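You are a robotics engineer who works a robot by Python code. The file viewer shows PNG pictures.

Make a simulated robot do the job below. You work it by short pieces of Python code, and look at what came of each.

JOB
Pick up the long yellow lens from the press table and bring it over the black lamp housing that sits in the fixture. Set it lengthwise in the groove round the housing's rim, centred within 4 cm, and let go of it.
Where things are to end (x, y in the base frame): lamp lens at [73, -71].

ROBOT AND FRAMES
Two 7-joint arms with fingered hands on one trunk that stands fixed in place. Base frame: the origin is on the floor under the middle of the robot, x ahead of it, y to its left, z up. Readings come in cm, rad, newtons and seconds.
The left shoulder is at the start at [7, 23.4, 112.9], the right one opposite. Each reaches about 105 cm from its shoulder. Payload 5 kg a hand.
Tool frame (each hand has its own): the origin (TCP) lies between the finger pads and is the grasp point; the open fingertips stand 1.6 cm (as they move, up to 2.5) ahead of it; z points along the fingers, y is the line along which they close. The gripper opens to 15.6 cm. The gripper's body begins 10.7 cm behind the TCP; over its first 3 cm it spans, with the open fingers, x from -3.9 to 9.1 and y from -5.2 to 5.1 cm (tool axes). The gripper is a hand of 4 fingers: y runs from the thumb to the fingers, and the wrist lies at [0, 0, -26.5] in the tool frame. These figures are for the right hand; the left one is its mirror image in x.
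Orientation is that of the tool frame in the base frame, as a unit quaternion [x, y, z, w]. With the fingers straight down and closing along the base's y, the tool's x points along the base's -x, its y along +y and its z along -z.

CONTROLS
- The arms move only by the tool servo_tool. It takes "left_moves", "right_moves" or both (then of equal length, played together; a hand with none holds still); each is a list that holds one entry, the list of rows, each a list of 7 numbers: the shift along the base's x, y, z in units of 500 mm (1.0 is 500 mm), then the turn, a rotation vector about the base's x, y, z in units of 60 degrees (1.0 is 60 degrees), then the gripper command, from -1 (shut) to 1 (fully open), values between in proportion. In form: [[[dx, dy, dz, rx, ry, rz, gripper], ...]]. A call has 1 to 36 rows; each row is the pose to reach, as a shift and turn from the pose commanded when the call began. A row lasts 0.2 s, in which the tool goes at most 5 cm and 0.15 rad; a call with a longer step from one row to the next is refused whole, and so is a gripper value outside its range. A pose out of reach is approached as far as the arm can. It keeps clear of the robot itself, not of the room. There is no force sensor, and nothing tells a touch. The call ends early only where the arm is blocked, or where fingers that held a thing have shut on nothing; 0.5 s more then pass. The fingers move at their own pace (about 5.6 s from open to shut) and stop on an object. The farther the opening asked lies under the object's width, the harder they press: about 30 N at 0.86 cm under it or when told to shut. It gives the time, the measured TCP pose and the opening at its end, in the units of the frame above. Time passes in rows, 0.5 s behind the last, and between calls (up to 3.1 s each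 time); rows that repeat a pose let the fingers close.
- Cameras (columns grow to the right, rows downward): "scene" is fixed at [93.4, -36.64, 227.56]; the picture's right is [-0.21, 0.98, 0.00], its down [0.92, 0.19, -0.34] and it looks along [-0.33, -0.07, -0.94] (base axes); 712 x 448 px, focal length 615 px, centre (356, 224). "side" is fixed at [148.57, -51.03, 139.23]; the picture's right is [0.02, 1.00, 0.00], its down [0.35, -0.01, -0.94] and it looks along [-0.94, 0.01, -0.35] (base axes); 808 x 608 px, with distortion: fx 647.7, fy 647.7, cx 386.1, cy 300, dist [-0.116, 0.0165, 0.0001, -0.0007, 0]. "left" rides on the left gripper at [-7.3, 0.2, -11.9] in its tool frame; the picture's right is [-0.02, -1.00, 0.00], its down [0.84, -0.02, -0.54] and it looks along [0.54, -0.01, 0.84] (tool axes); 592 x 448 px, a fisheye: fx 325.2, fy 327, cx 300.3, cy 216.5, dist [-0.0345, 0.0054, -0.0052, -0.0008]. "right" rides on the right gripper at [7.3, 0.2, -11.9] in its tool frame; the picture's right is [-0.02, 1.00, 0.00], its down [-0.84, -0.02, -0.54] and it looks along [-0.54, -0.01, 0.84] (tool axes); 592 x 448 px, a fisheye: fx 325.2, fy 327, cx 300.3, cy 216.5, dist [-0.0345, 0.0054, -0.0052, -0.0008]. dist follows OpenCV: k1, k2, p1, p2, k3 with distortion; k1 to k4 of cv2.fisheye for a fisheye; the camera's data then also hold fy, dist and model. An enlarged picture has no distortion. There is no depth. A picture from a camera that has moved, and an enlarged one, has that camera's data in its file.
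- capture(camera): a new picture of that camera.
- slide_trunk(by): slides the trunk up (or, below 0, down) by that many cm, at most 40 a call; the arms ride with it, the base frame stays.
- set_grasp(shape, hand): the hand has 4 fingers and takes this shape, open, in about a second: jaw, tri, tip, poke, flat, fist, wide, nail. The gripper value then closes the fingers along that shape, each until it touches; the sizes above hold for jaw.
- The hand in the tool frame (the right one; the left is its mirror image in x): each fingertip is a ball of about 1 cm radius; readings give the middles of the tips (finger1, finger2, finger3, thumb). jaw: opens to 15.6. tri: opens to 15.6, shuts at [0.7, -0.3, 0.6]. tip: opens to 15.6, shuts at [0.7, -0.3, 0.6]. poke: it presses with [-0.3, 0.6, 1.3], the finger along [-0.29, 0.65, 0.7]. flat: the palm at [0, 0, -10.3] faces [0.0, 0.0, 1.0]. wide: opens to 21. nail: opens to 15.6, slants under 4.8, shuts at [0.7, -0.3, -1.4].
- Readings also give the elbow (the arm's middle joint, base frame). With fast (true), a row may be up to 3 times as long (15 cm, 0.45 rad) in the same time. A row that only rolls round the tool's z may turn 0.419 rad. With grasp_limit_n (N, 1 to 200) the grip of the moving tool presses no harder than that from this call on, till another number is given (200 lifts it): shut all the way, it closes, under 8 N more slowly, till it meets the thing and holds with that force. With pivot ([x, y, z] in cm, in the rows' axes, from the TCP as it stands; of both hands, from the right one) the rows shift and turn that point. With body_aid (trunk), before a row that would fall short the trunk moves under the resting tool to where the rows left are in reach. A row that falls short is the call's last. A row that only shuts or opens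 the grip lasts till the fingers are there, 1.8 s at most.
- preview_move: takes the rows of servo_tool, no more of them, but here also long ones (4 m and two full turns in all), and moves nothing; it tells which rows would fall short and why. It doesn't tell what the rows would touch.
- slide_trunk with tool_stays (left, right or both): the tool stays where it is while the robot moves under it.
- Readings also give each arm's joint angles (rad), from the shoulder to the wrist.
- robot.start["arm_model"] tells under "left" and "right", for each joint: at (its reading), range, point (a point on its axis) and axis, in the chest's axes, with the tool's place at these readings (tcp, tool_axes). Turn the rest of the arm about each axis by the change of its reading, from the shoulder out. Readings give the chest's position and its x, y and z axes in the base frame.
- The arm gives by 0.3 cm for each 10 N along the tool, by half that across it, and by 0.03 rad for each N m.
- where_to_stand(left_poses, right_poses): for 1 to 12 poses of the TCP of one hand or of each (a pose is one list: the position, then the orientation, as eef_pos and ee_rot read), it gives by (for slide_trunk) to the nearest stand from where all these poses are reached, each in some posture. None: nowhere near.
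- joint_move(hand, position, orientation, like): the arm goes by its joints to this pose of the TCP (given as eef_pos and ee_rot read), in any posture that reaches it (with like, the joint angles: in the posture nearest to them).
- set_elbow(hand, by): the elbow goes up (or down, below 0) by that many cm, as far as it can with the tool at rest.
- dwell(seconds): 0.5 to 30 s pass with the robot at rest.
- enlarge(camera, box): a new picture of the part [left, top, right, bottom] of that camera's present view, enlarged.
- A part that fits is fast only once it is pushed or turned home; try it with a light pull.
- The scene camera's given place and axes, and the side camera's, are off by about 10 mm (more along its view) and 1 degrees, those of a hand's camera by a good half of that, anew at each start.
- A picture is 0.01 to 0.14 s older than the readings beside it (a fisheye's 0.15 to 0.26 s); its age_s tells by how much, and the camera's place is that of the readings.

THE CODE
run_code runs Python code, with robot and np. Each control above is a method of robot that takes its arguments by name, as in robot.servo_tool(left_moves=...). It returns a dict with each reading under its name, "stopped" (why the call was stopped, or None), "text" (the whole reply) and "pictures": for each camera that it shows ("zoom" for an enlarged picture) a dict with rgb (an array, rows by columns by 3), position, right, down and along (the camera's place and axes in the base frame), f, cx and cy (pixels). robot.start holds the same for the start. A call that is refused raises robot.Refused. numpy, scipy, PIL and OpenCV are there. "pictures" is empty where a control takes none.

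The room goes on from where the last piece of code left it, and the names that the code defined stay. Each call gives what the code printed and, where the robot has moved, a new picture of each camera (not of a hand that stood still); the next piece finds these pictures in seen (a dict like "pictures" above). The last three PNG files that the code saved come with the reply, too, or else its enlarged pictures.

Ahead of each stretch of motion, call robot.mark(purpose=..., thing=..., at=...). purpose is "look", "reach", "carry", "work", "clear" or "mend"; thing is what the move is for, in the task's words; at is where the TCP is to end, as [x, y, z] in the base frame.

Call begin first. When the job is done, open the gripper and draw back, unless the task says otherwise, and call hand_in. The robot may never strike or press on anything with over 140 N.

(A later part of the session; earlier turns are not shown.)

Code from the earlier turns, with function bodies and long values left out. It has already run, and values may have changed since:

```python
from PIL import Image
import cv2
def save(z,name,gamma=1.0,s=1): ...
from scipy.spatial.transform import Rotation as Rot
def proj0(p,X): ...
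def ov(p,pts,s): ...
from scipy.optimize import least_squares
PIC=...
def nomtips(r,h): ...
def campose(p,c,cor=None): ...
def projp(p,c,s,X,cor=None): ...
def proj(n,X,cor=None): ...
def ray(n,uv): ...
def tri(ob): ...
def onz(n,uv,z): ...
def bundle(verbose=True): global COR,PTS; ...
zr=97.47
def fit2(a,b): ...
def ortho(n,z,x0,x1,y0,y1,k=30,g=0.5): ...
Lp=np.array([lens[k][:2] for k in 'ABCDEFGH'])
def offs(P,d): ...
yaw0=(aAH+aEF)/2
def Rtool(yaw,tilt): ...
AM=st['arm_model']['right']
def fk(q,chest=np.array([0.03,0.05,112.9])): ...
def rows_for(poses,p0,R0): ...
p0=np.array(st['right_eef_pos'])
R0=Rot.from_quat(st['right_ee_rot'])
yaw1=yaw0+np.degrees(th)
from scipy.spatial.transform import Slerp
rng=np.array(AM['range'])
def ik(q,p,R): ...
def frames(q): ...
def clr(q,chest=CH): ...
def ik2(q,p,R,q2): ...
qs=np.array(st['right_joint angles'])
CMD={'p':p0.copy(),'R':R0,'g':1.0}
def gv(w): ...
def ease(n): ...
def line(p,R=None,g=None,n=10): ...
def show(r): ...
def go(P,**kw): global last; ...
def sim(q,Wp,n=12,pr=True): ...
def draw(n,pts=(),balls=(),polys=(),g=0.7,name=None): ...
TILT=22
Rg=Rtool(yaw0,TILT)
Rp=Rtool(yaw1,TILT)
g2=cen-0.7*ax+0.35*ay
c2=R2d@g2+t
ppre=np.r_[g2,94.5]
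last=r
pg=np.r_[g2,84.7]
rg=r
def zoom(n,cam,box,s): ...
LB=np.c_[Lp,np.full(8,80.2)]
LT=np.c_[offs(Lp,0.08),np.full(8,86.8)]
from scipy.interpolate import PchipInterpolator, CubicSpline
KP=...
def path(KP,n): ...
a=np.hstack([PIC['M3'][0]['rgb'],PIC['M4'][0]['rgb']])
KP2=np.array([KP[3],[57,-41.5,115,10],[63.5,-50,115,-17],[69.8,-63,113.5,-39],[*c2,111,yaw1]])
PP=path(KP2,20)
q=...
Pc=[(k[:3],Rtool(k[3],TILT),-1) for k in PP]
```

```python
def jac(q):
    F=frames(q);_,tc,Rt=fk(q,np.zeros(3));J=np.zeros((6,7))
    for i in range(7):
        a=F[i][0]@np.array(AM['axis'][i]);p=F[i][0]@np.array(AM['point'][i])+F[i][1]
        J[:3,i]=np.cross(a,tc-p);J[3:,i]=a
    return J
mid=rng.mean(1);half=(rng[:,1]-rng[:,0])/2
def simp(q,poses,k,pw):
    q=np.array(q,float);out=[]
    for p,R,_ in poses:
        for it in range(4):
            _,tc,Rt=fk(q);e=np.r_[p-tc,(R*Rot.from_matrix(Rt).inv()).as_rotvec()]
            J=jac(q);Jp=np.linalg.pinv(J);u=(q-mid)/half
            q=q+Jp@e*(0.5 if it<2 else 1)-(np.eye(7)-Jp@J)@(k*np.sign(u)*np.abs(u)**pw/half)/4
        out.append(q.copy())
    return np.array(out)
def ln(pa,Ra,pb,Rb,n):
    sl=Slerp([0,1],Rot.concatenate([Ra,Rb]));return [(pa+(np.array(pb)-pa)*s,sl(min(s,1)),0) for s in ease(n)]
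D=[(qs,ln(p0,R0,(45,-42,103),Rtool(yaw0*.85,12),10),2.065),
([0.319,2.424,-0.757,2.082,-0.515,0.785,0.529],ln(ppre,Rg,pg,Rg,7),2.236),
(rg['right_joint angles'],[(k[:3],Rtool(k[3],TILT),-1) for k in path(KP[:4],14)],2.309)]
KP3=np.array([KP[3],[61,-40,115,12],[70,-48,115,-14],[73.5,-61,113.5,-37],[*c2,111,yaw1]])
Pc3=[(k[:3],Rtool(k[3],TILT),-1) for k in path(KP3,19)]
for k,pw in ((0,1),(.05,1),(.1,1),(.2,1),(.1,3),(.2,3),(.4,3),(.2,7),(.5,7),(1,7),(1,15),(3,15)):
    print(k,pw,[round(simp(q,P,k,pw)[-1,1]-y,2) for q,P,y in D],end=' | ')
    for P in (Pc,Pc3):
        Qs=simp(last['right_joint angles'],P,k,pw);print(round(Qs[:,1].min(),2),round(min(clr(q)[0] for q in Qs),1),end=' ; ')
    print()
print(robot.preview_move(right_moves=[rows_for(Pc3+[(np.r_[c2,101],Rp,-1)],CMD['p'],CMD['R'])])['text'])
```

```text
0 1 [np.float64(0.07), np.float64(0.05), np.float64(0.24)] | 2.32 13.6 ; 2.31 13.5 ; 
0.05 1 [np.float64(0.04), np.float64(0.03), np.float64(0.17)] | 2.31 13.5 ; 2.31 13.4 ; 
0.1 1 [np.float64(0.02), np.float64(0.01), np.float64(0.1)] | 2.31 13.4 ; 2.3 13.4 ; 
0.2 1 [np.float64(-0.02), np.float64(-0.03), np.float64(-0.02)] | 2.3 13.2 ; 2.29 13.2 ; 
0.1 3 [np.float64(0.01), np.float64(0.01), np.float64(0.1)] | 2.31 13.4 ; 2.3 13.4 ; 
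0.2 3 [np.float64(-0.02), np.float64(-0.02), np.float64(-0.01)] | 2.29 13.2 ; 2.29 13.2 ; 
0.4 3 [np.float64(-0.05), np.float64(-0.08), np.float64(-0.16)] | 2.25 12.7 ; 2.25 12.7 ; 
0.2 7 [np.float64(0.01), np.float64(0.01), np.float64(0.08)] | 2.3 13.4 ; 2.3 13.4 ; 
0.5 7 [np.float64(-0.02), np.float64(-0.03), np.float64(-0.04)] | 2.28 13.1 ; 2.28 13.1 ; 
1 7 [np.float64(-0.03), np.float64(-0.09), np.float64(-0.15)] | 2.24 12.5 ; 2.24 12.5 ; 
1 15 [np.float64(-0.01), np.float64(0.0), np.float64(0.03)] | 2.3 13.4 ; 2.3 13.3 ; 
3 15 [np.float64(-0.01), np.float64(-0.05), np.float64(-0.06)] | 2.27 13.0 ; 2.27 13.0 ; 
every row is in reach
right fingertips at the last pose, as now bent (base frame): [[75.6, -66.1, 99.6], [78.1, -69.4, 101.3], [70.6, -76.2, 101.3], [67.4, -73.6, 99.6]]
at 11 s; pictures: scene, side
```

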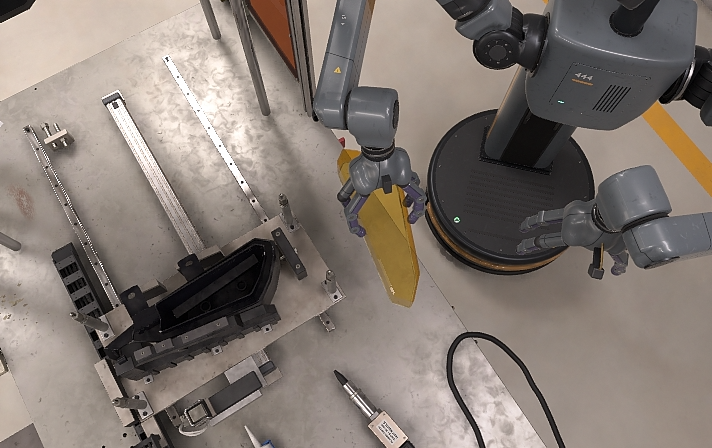

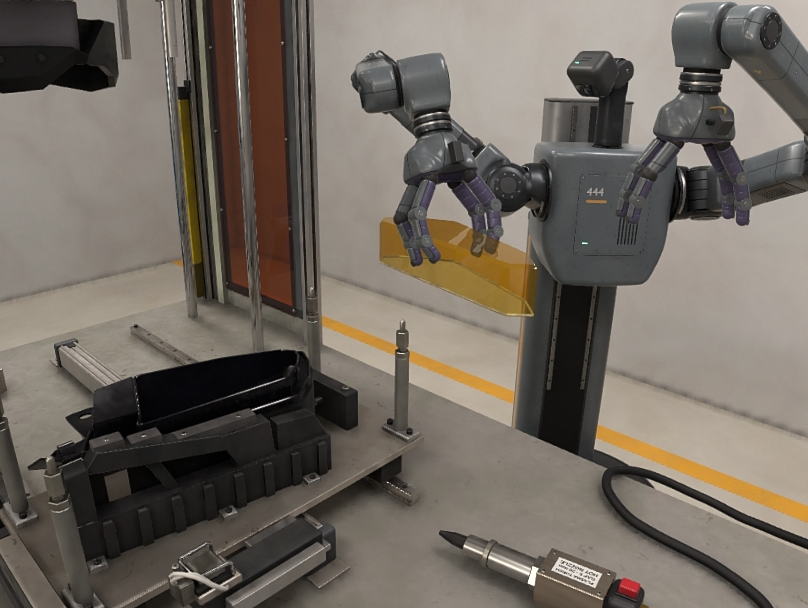

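```python
KP2[-1,2]=110
robot.mark(purpose='carry',thing='lamp lens',at=[float(c2[0]),float(c2[1]),101.4])
r=go([(k[:3],Rtool(k[3],TILT),-1) for k in path(KP2,20)]);rh=r
def held(X,p=None,R=None):
    p=CMD['p'] if p is None else p;R=CMD['R'] if R is None else R
    return (R*Rg.inv()).apply(X-pg)+p
zoom('N1','scene',[100,215,300,365],2);zoom('N2','side',[40,240,340,470],1.75);zoom('N3','right',[170,90,430,360],2)
for n in ('N1','N2','N3'): draw(n,polys=[(held(LB),(255,0,0)),(held(LT),(0,0,255))],g=.55)
```

```text
stopped None
time_s 15.6
right_eef_pos [72.81, -71.01, 110.16]
right_ee_rot [0.396, 0.898, -0.075, 0.176]
right_width 8.9
right_shape jaw
right_fingertips [[2.25, 5.47, 0.54], [-2.25, 5.05, 0.55], [-2.18, -5.21, 0.6], [2.22, -5.76, 0.64]]
right_joint angles [-0.749, 2.398, 0.106, 0.628, -0.716, 1.271, 1.888]
right_elbow [27.27, -46.98, 129.74]
chest position [-0.04, 0.01, 113.0]
post clearance 18.93774873622713
at 16 s; pictures: scene, right, side, N1.png, N2.png, N3.png
```

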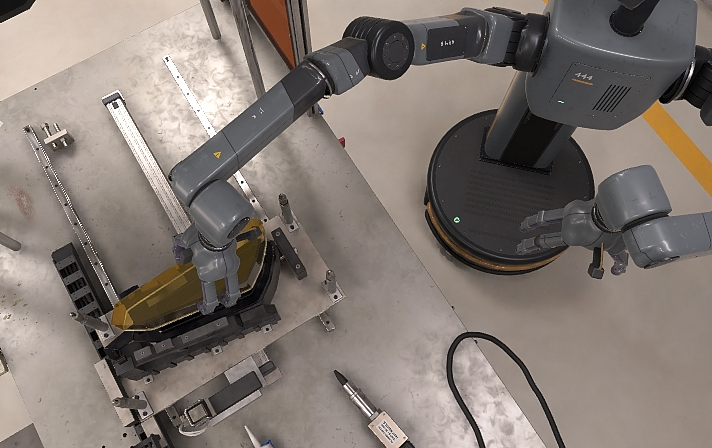

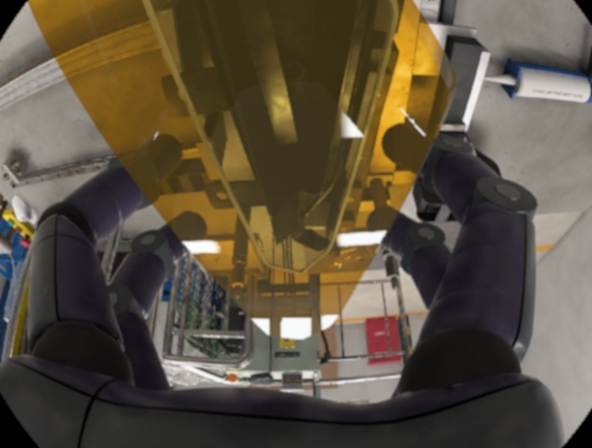

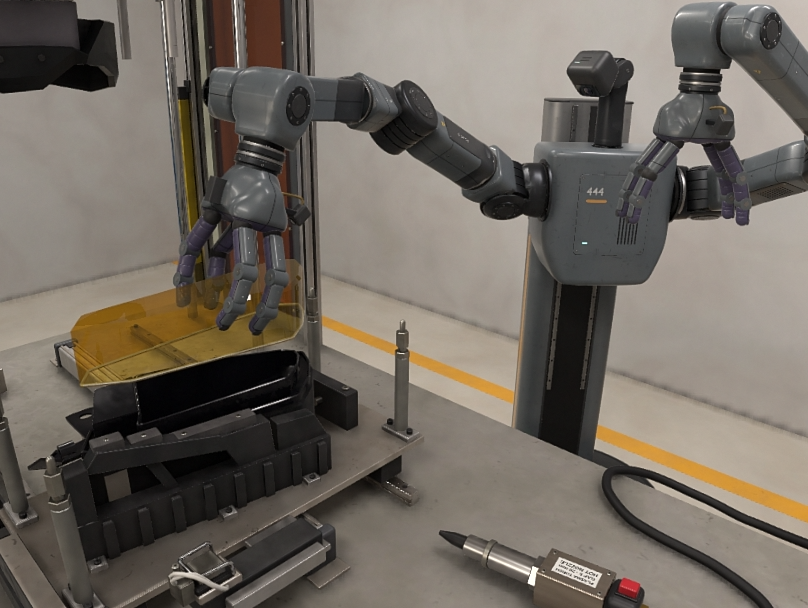

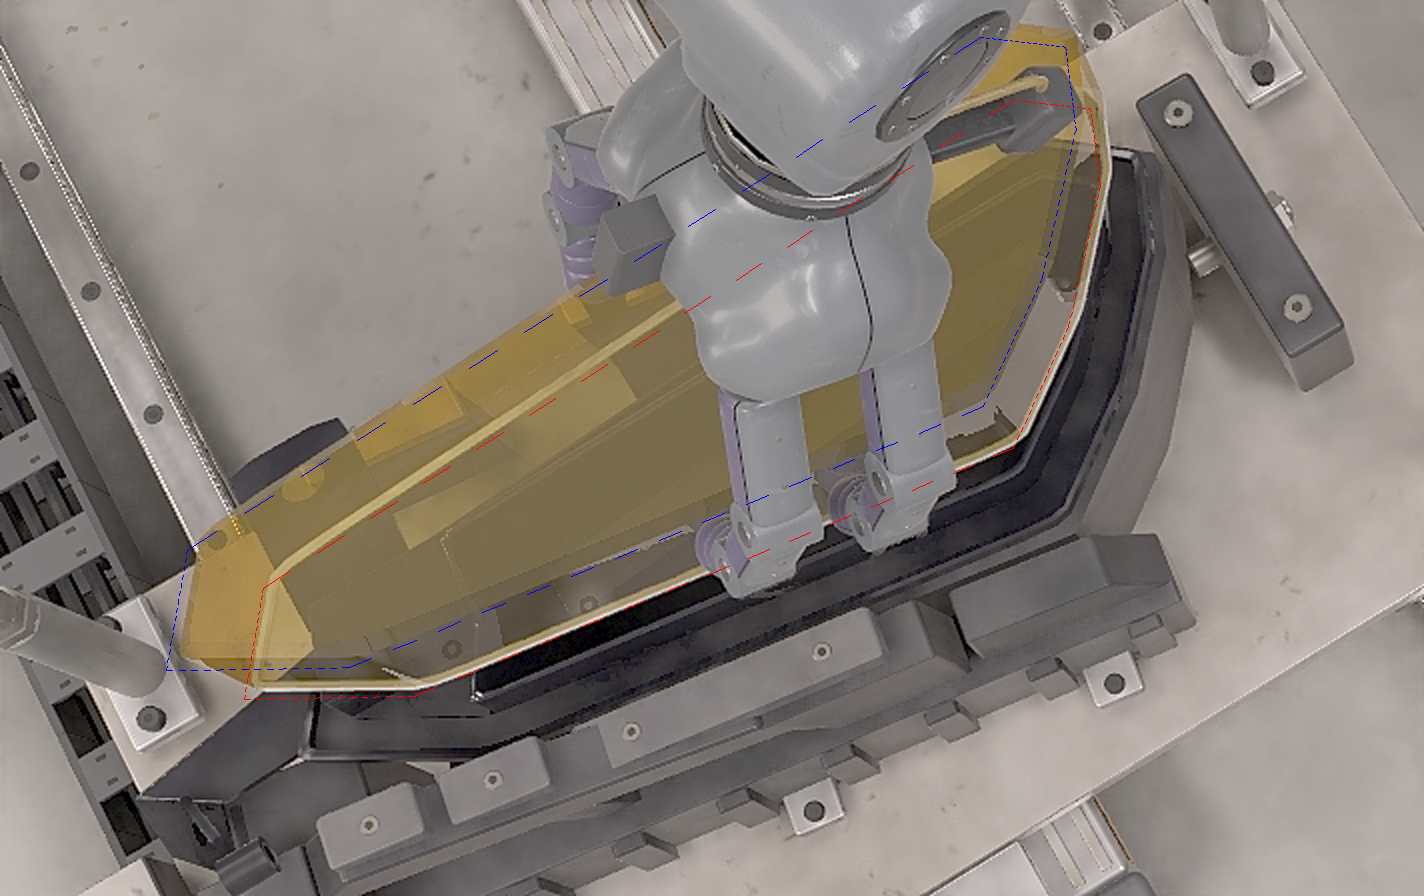

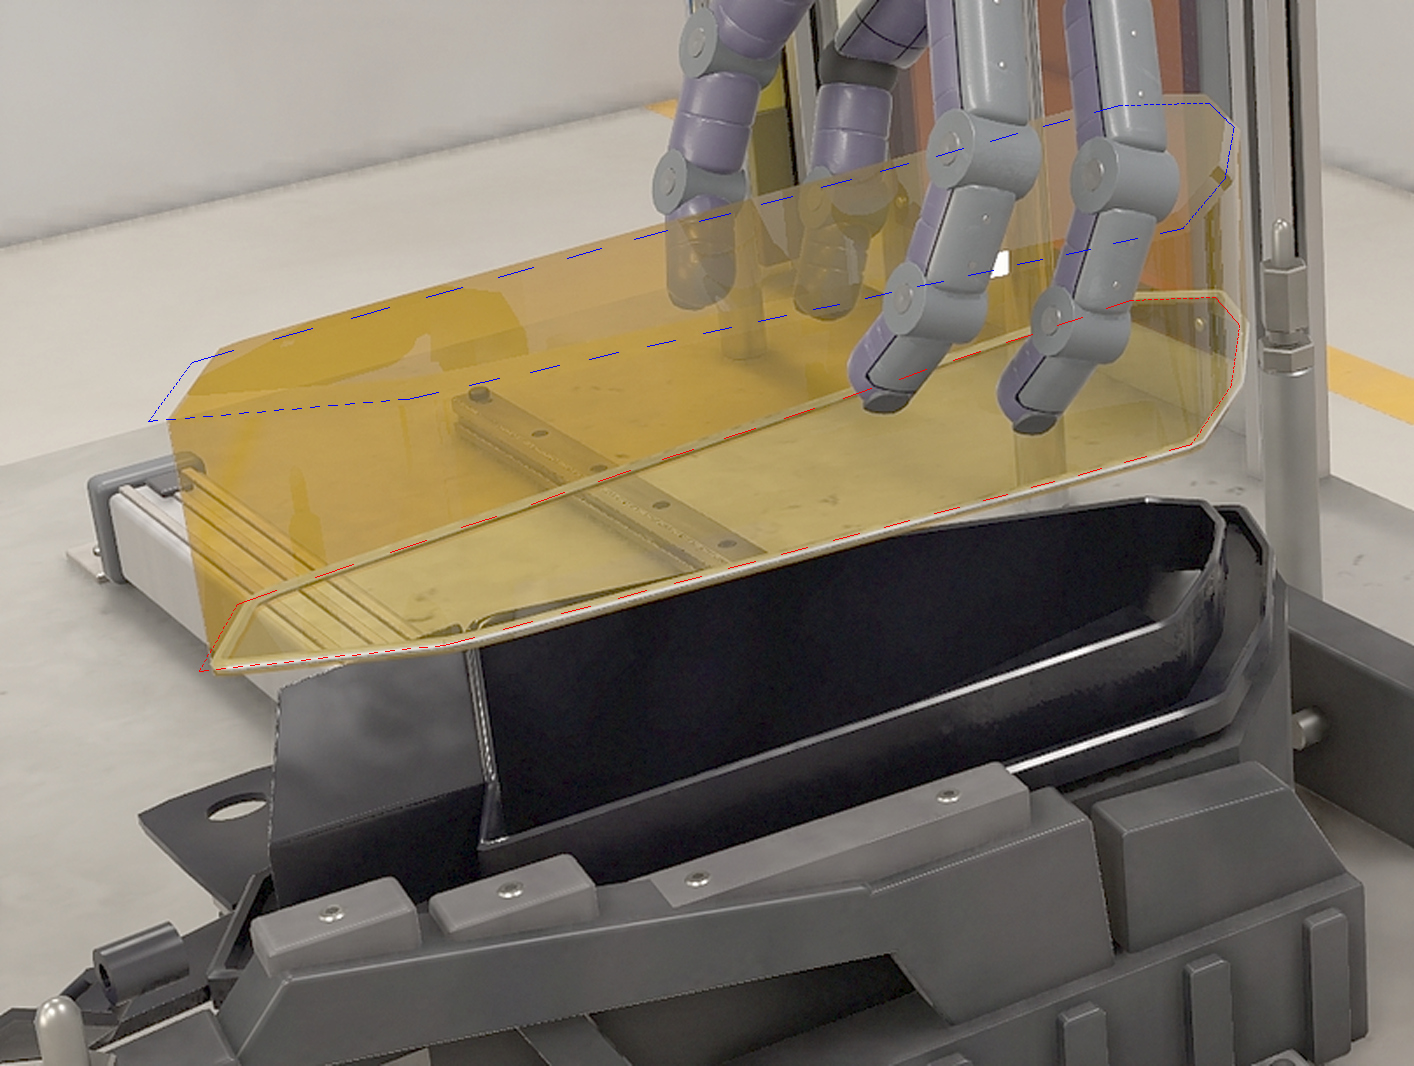

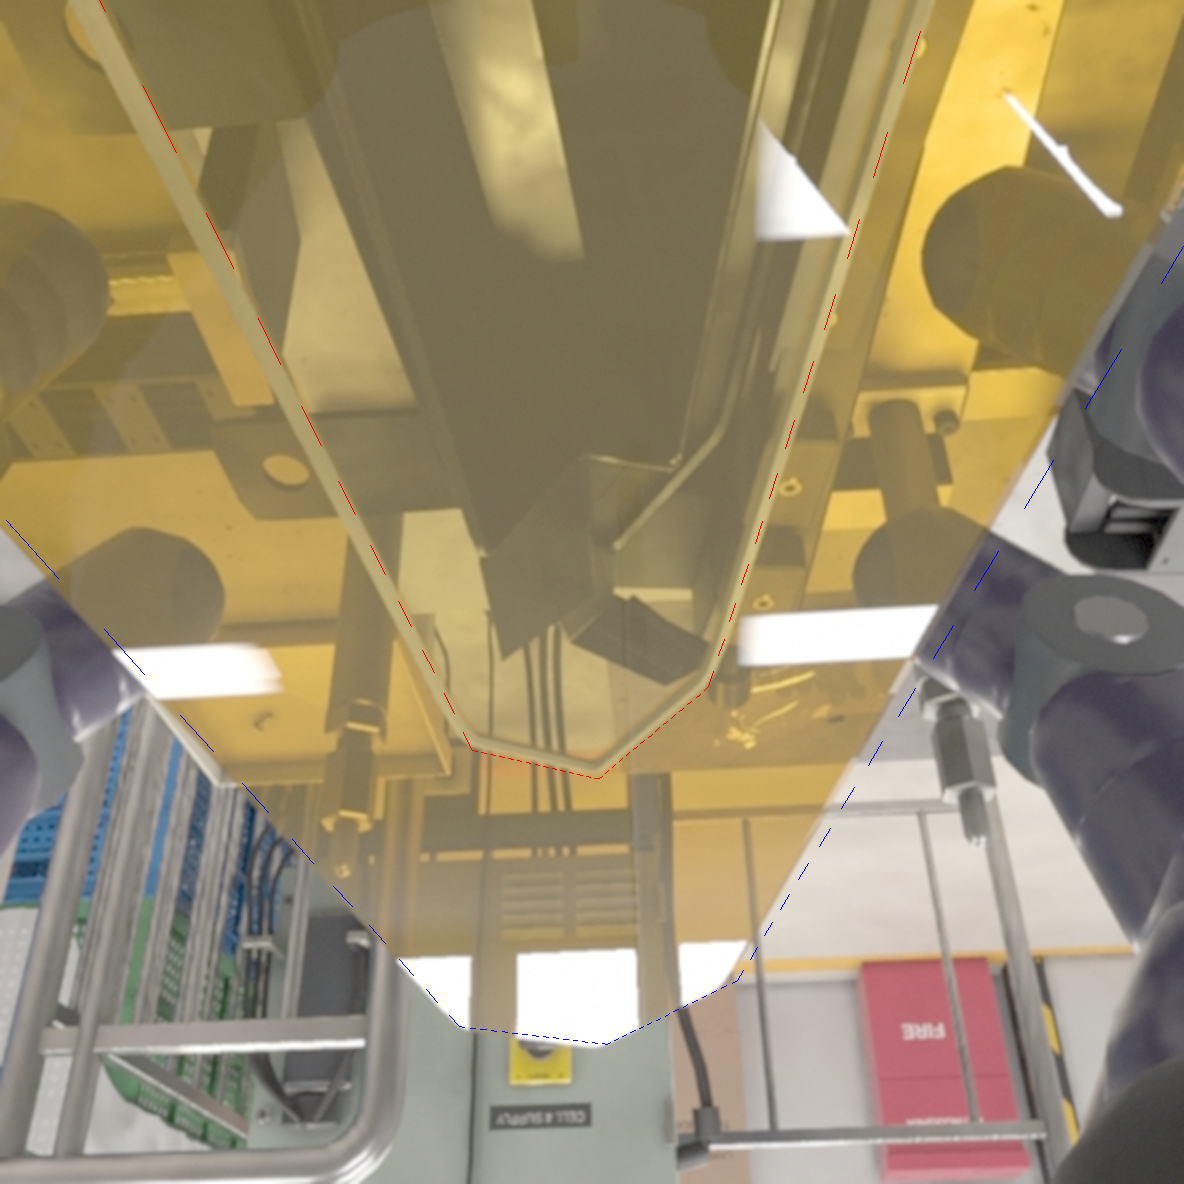

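```python
now={'B':{'N1':(1098,95),'N2':(1224,293)},'C':{'N1':(1106,172),'N2':(1245,322)},'D':{'N1':(1079,310),'N2':(1238,385)},'E':{'N1':(1020,440),'N2':(1198,444)},
'F':{'N1':(428,684),'N2':(455,645)},'G':{'N1':(258,686),'N2':(216,668)},'H':{'N1':(273,578),'N2':(254,601)}}
HB=held(LB);NW={}
for i,k in enumerate('ABCDEFGH'):
    if k in now:
        NW[k]=tri(now[k]);print(k,NW[k].round(2),(NW[k]-HB[i]).round(2),[ (proj(n,NW[k])[0]-uv).round(0) for n,uv in now[k].items()])
zb=np.mean([v[2] for v in NW.values()])
print('A',onz('N2',(1139,295),NW['B'][2]),HB[0], 'AH pt',onz('N1',(675,307),zb))
zoom('N4','scene',[100,270,190,345],2);zoom('N5','scene',[215,210,295,305],2)
draw('N4',NW.values(),g=.55);draw('N5',NW.values(),g=.55)
draw('N3',[PTS[k] for k in ('n1','n2','n3','n4','i1','i2','i3','k1','k2','oG')]+list(NW.values()),g=.7)
```

```text
B [ 59.28 -62.84 105.45] [-0.57  0.15 -0.05] [array([2., 0.]), array([-2., -0.])]
C [ 61.89 -61.85 105.43] [-0.52  0.07 -0.07] [array([1., 0.]), array([-1., -0.])]
D [ 66.77 -61.51 105.24] [-0.7   0.12 -0.26] [array([-0., -0.]), array([0., 0.])]
E [ 71.59 -62.17 105.37] [-0.35  0.12 -0.13] [array([1., 0.]), array([-1., -0.])]
F [ 83.84 -79.03 105.24] [-0.48  0.13 -0.26] [array([-2., -0.]), array([3., 0.])]
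G [ 85.15 -84.38 105.32] [-0.51  0.18 -0.18] [array([-1.,  0.]), array([1., 0.])]
H [ 81.64 -85.01 105.39] [-0.41  0.18 -0.11] [array([ 1., -0.]), array([-1., -0.])]
A [ 59.49471092 -65.53954287 105.45090701] [ 60.13972853 -65.70889286 105.5       ] AH pt [ 69.78705085 -74.88860074 105.34902921]
at 16 s; pictures: N4.png, N5.png, N3.png
```

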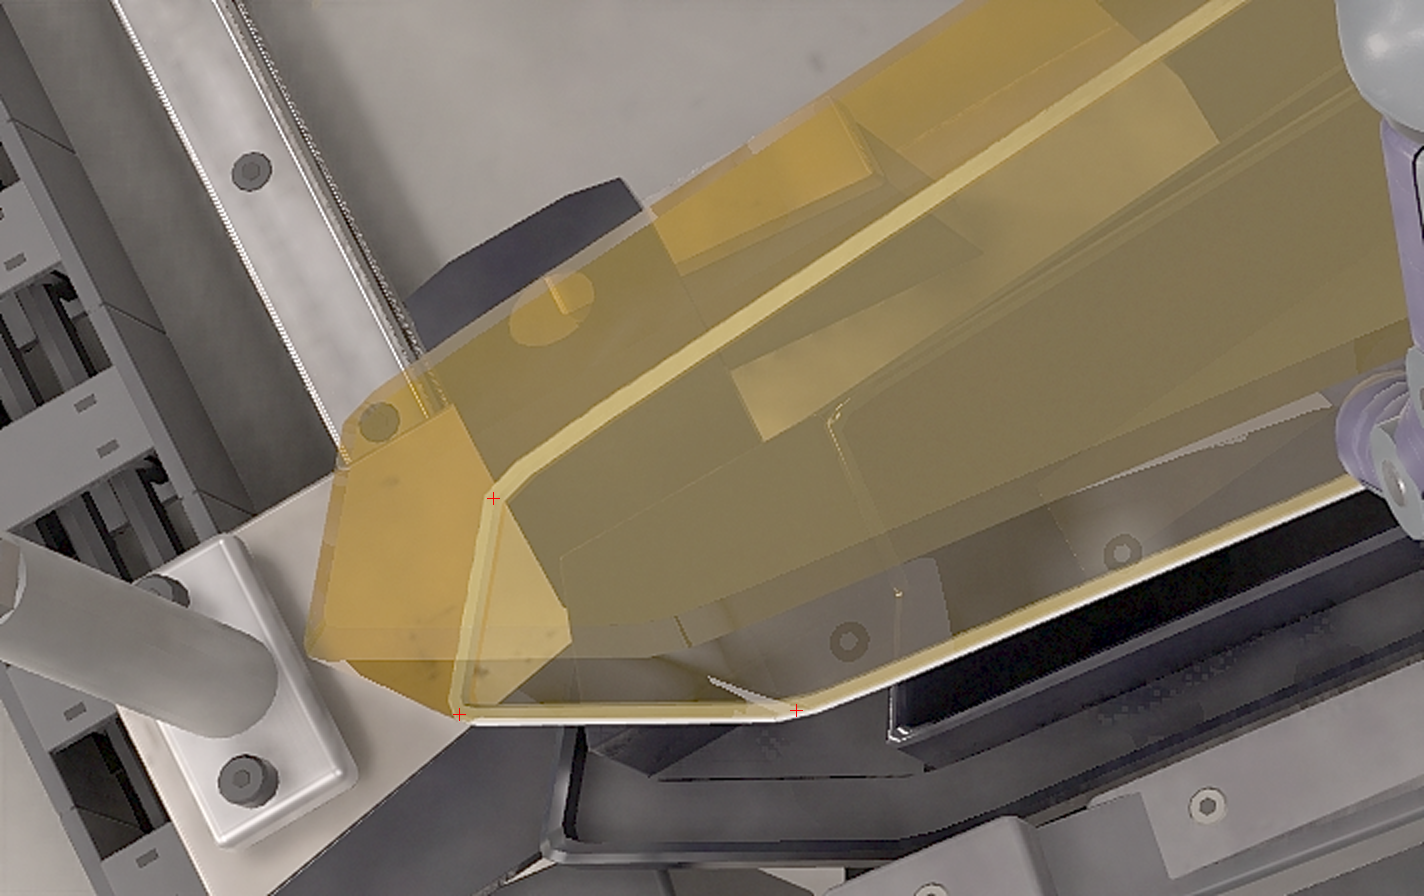

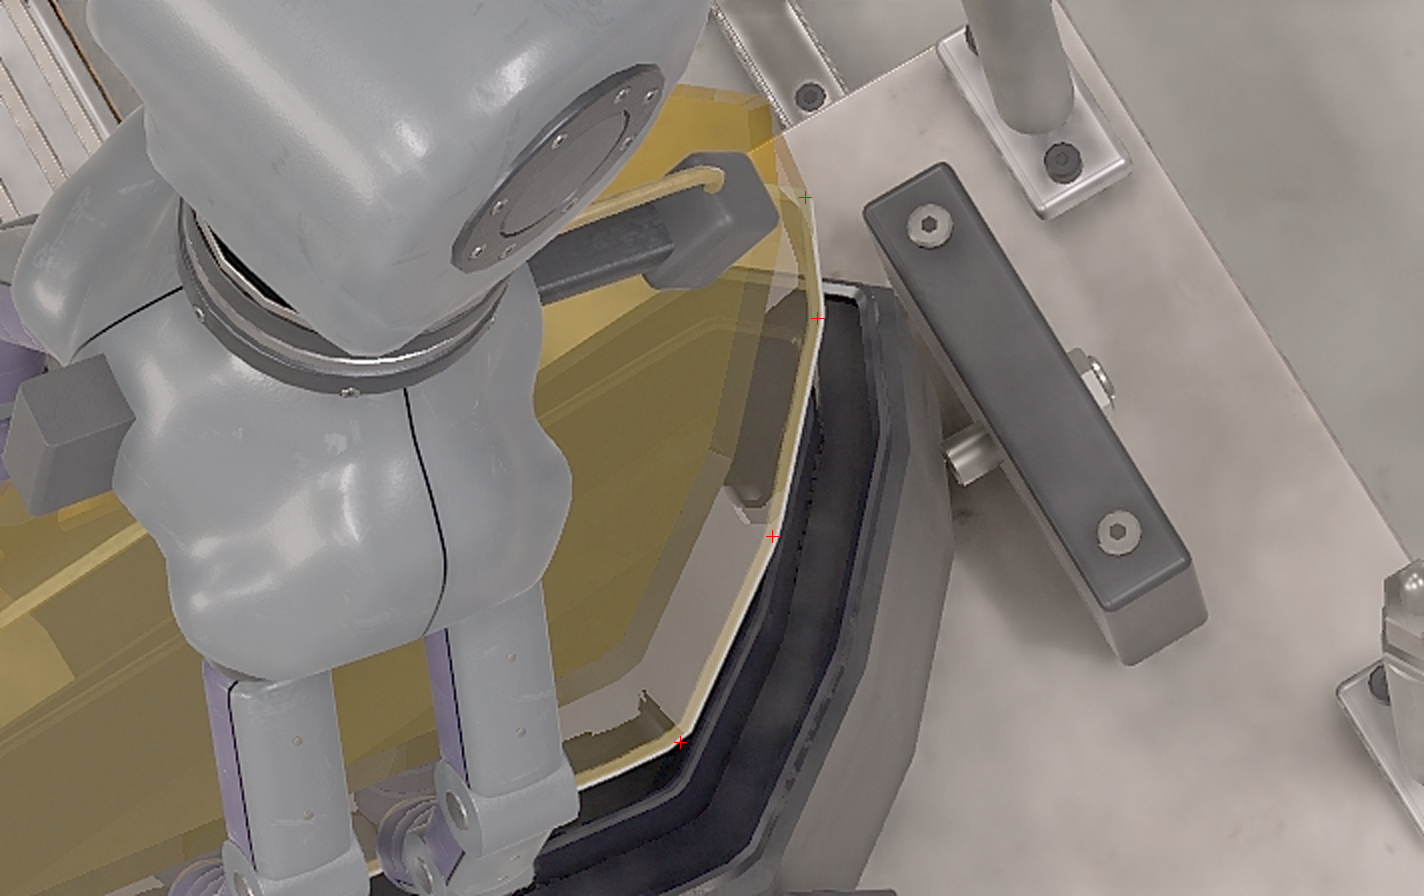

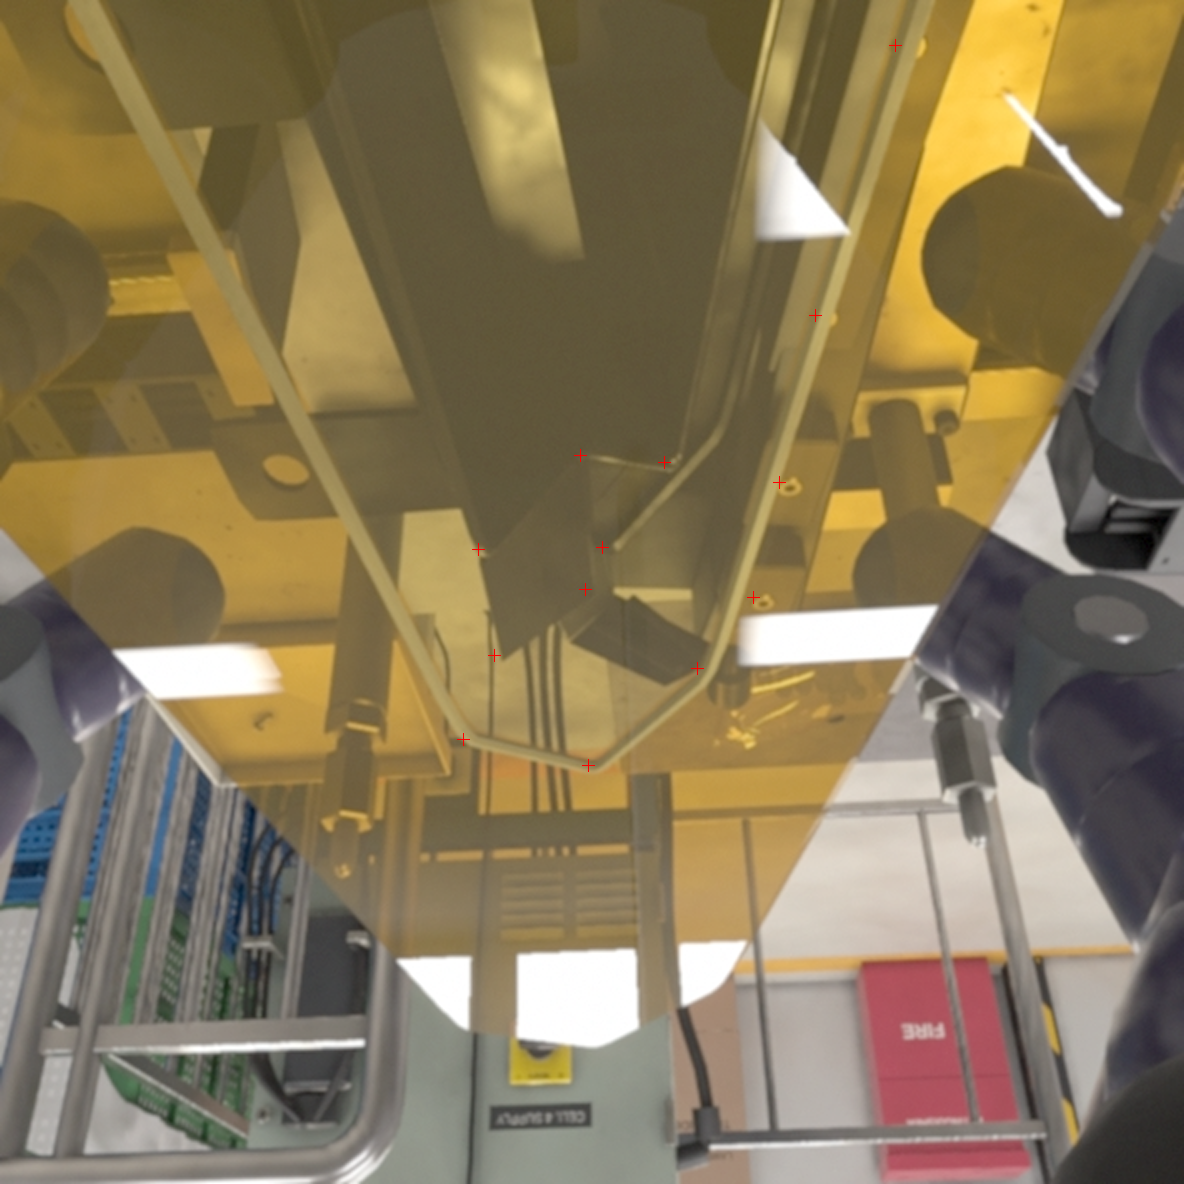

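```python
Hx=onz('N4',(518,467),105.38);Ax=HB[0]+[-0.56,0.14,-0.05];Mx=onz('N4',(1225,7),105.38)
PN=np.array([Ax]+[NW[k] for k in 'BCDEFGH']+[Hx,Mx])
inner=np.array([PTS[k][:2] for k in ('iA','iB','iE','i3','k1','k2')])
outer=np.array([onz('H1',uv,zr)[:2] for uv in [(1105,80),(1180,150),(1168,310),(1112,497),(900,650),(930,140),(700,283)]]+[onz('H3',uv,zr)[:2] for uv in [(620,612),(488,540)]])
def sd(x,pts):
    c,s=np.cos(x[2]),np.sin(x[2]);Pq=(PN[:,:2]-CMD['p'][:2])@np.array([[c,s],[-s,c]])+CMD['p'][:2]+x[:2]
    out=[]
    for p in pts:
        e=np.roll(Pq,-1,0)-Pq;n=np.stack([e[:,1],-e[:,0]],1)/np.linalg.norm(e,axis=1)[:,None]
        out.append(((p-Pq)*n).sum(1).min())
    return np.array(out)
print(sd(np.zeros(3),inner).round(2),sd(np.zeros(3),outer).round(2))
s=least_squares(lambda x:np.r_[sd(x,inner)-x[3],sd(x,outer)+x[4]],[.4,-.1,0,.7,.8]);print(s.x,np.degrees(s.x[2]))
print(sd(s.x,inner).round(2),sd(s.x,outer).round(2));xc=s.x
```

```text
[0.89 1.15 0.56 0.42 0.43 0.18] [-0.31 -0.44 -0.62 -0.86 -1.07 -0.67 -0.8  -1.28 -0.99]
[ 0.47468281 -0.18804786  0.00301987  0.72903471  0.84023983] 0.17302606337340612
[0.76 0.78 0.81 0.75 0.64 0.64] [-0.74 -0.81 -0.87 -0.99 -0.8  -0.82 -0.97 -0.82 -0.74]
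at 16 s; pictures: none, as the robot has not moved
```

```python
c3=CMD['p'][:2]+xc[:2];R3=Rot.from_rotvec([0,0,xc[2]])*CMD['R']
pH,RH=CMD['p'].copy(),CMD['R']
robot.mark(purpose='carry',thing='lamp lens',at=[float(c3[0]),float(c3[1]),101.6])
P=[(np.r_[pH[:2]+.5*xc[:2],109.8],R3,-1)]+[(np.r_[c3,z],R3,-1) for z in (109.3,108.6,107.7,106.7,105.7,104.7,103.9,103.3,102.9)]
r=go(P)
def held2(X): return (CMD['R']*RH.inv()).apply(X-pH)+CMD['p']
zoom('P1','scene',[110,225,300,365],2);zoom('P2','side',[50,290,340,490],1.75);zoom('P3','right',[170,90,430,360],2)
for n in ('P1','P2','P3'): draw(n,held2(PN),g=.55)
```

```text
stopped None
time_s 18.0
right_eef_pos [73.39, -71.14, 102.79]
right_ee_rot [0.396, 0.898, -0.075, 0.176]
right_width 8.9
right_shape jaw
right_fingertips [[2.25, 5.47, 0.54], [-2.25, 5.05, 0.55], [-2.18, -5.21, 0.6], [2.22, -5.76, 0.64]]
right_joint angles [-0.789, 2.363, 0.093, 0.728, -0.726, 1.143, 1.93]
right_elbow [27.06, -47.65, 128.09]
chest position [-0.01, 0.03, 113.0]
post clearance 18.22861736760675
at 18 s; pictures: scene, right, side, P1.png, P2.png, P3.png
```

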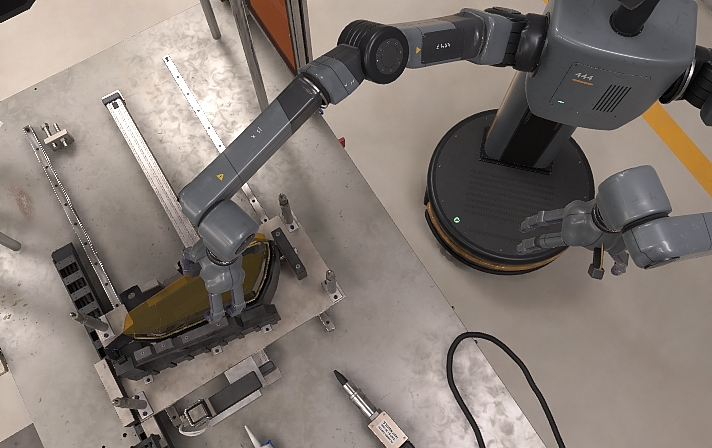

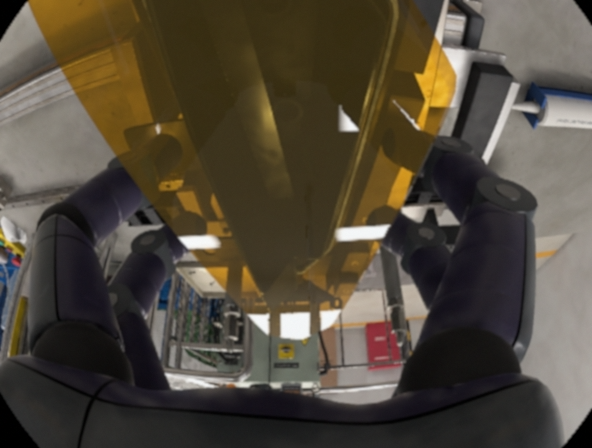

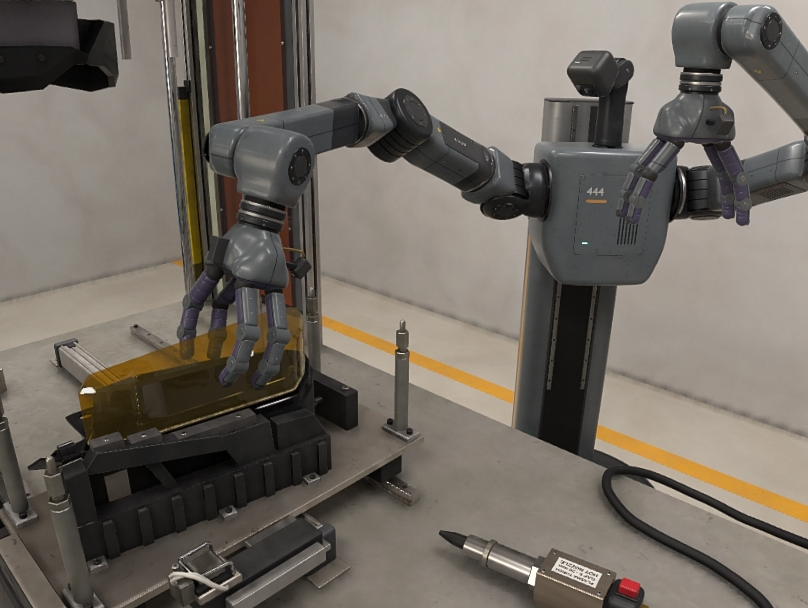

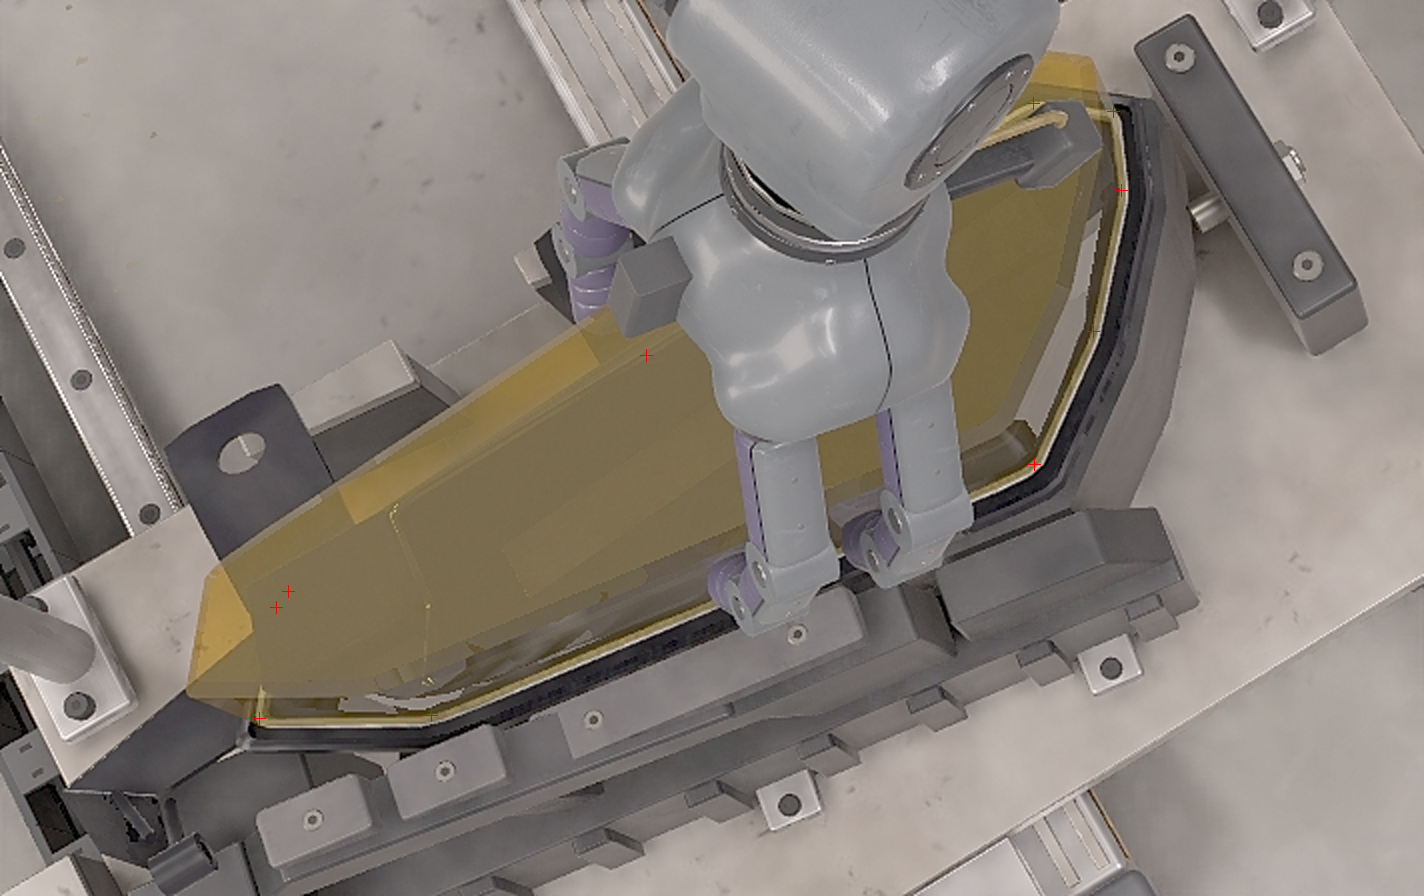

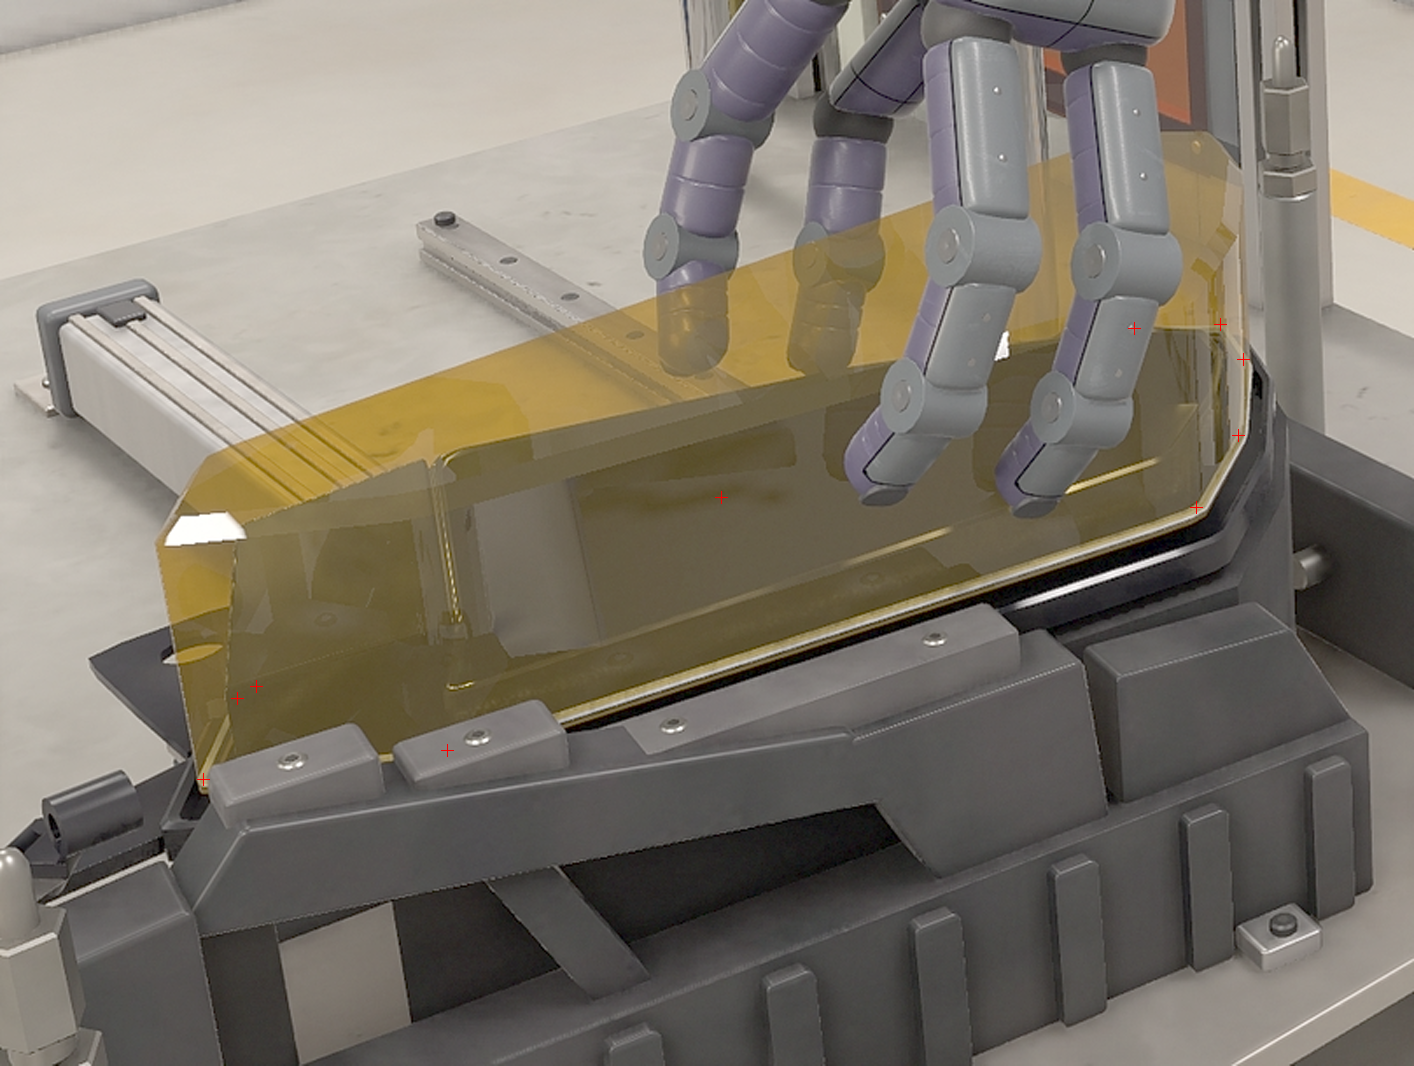

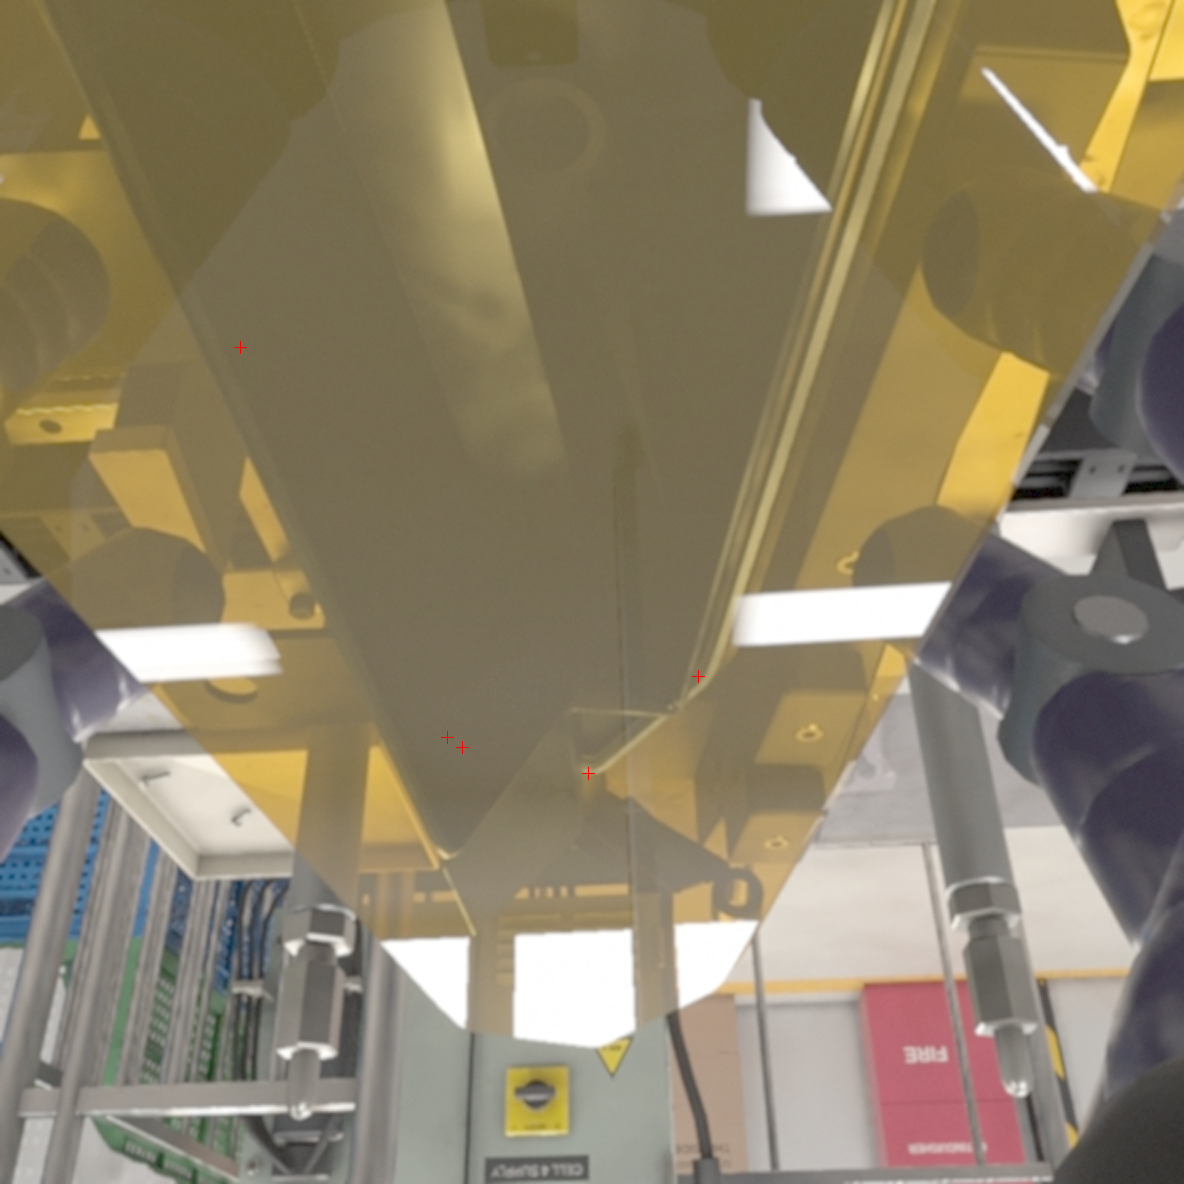

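```python
zoom('Q0a','side',[240,295,330,415],1);zoom('Q0b','side',[60,365,160,460],1)
r=go([(np.r_[c3,z],R3,-1) for z in (102.5,102.1,101.8,101.55)])
zoom('Q1','scene',[110,225,300,365],2);zoom('Q2','side',[50,290,340,490],1.75);zoom('Q3','right',[170,90,430,360],2)
zoom('Q1a','side',[240,295,330,415],1);zoom('Q1b','side',[60,365,160,460],1)
for n in ('Q1','Q2','Q3'): draw(n,held2(PN),g=.55)
```

```text
stopped None
time_s 19.0
right_eef_pos [73.42, -71.23, 101.96]
right_ee_rot [0.396, 0.898, -0.075, 0.177]
right_width 8.89
right_shape jaw
right_fingertips [[2.25, 5.47, 0.54], [-2.25, 5.05, 0.55], [-2.18, -5.21, 0.6], [2.22, -5.76, 0.64]]
right_joint angles [-0.796, 2.356, 0.093, 0.74, -0.724, 1.121, 1.936]
right_elbow [27.21, -47.95, 128.13]
chest position [-0.08, 0.02, 112.84]
post clearance 18.02573168233329
at 19 s; pictures: scene, right, side, Q1.png, Q2.png, Q3.png
```

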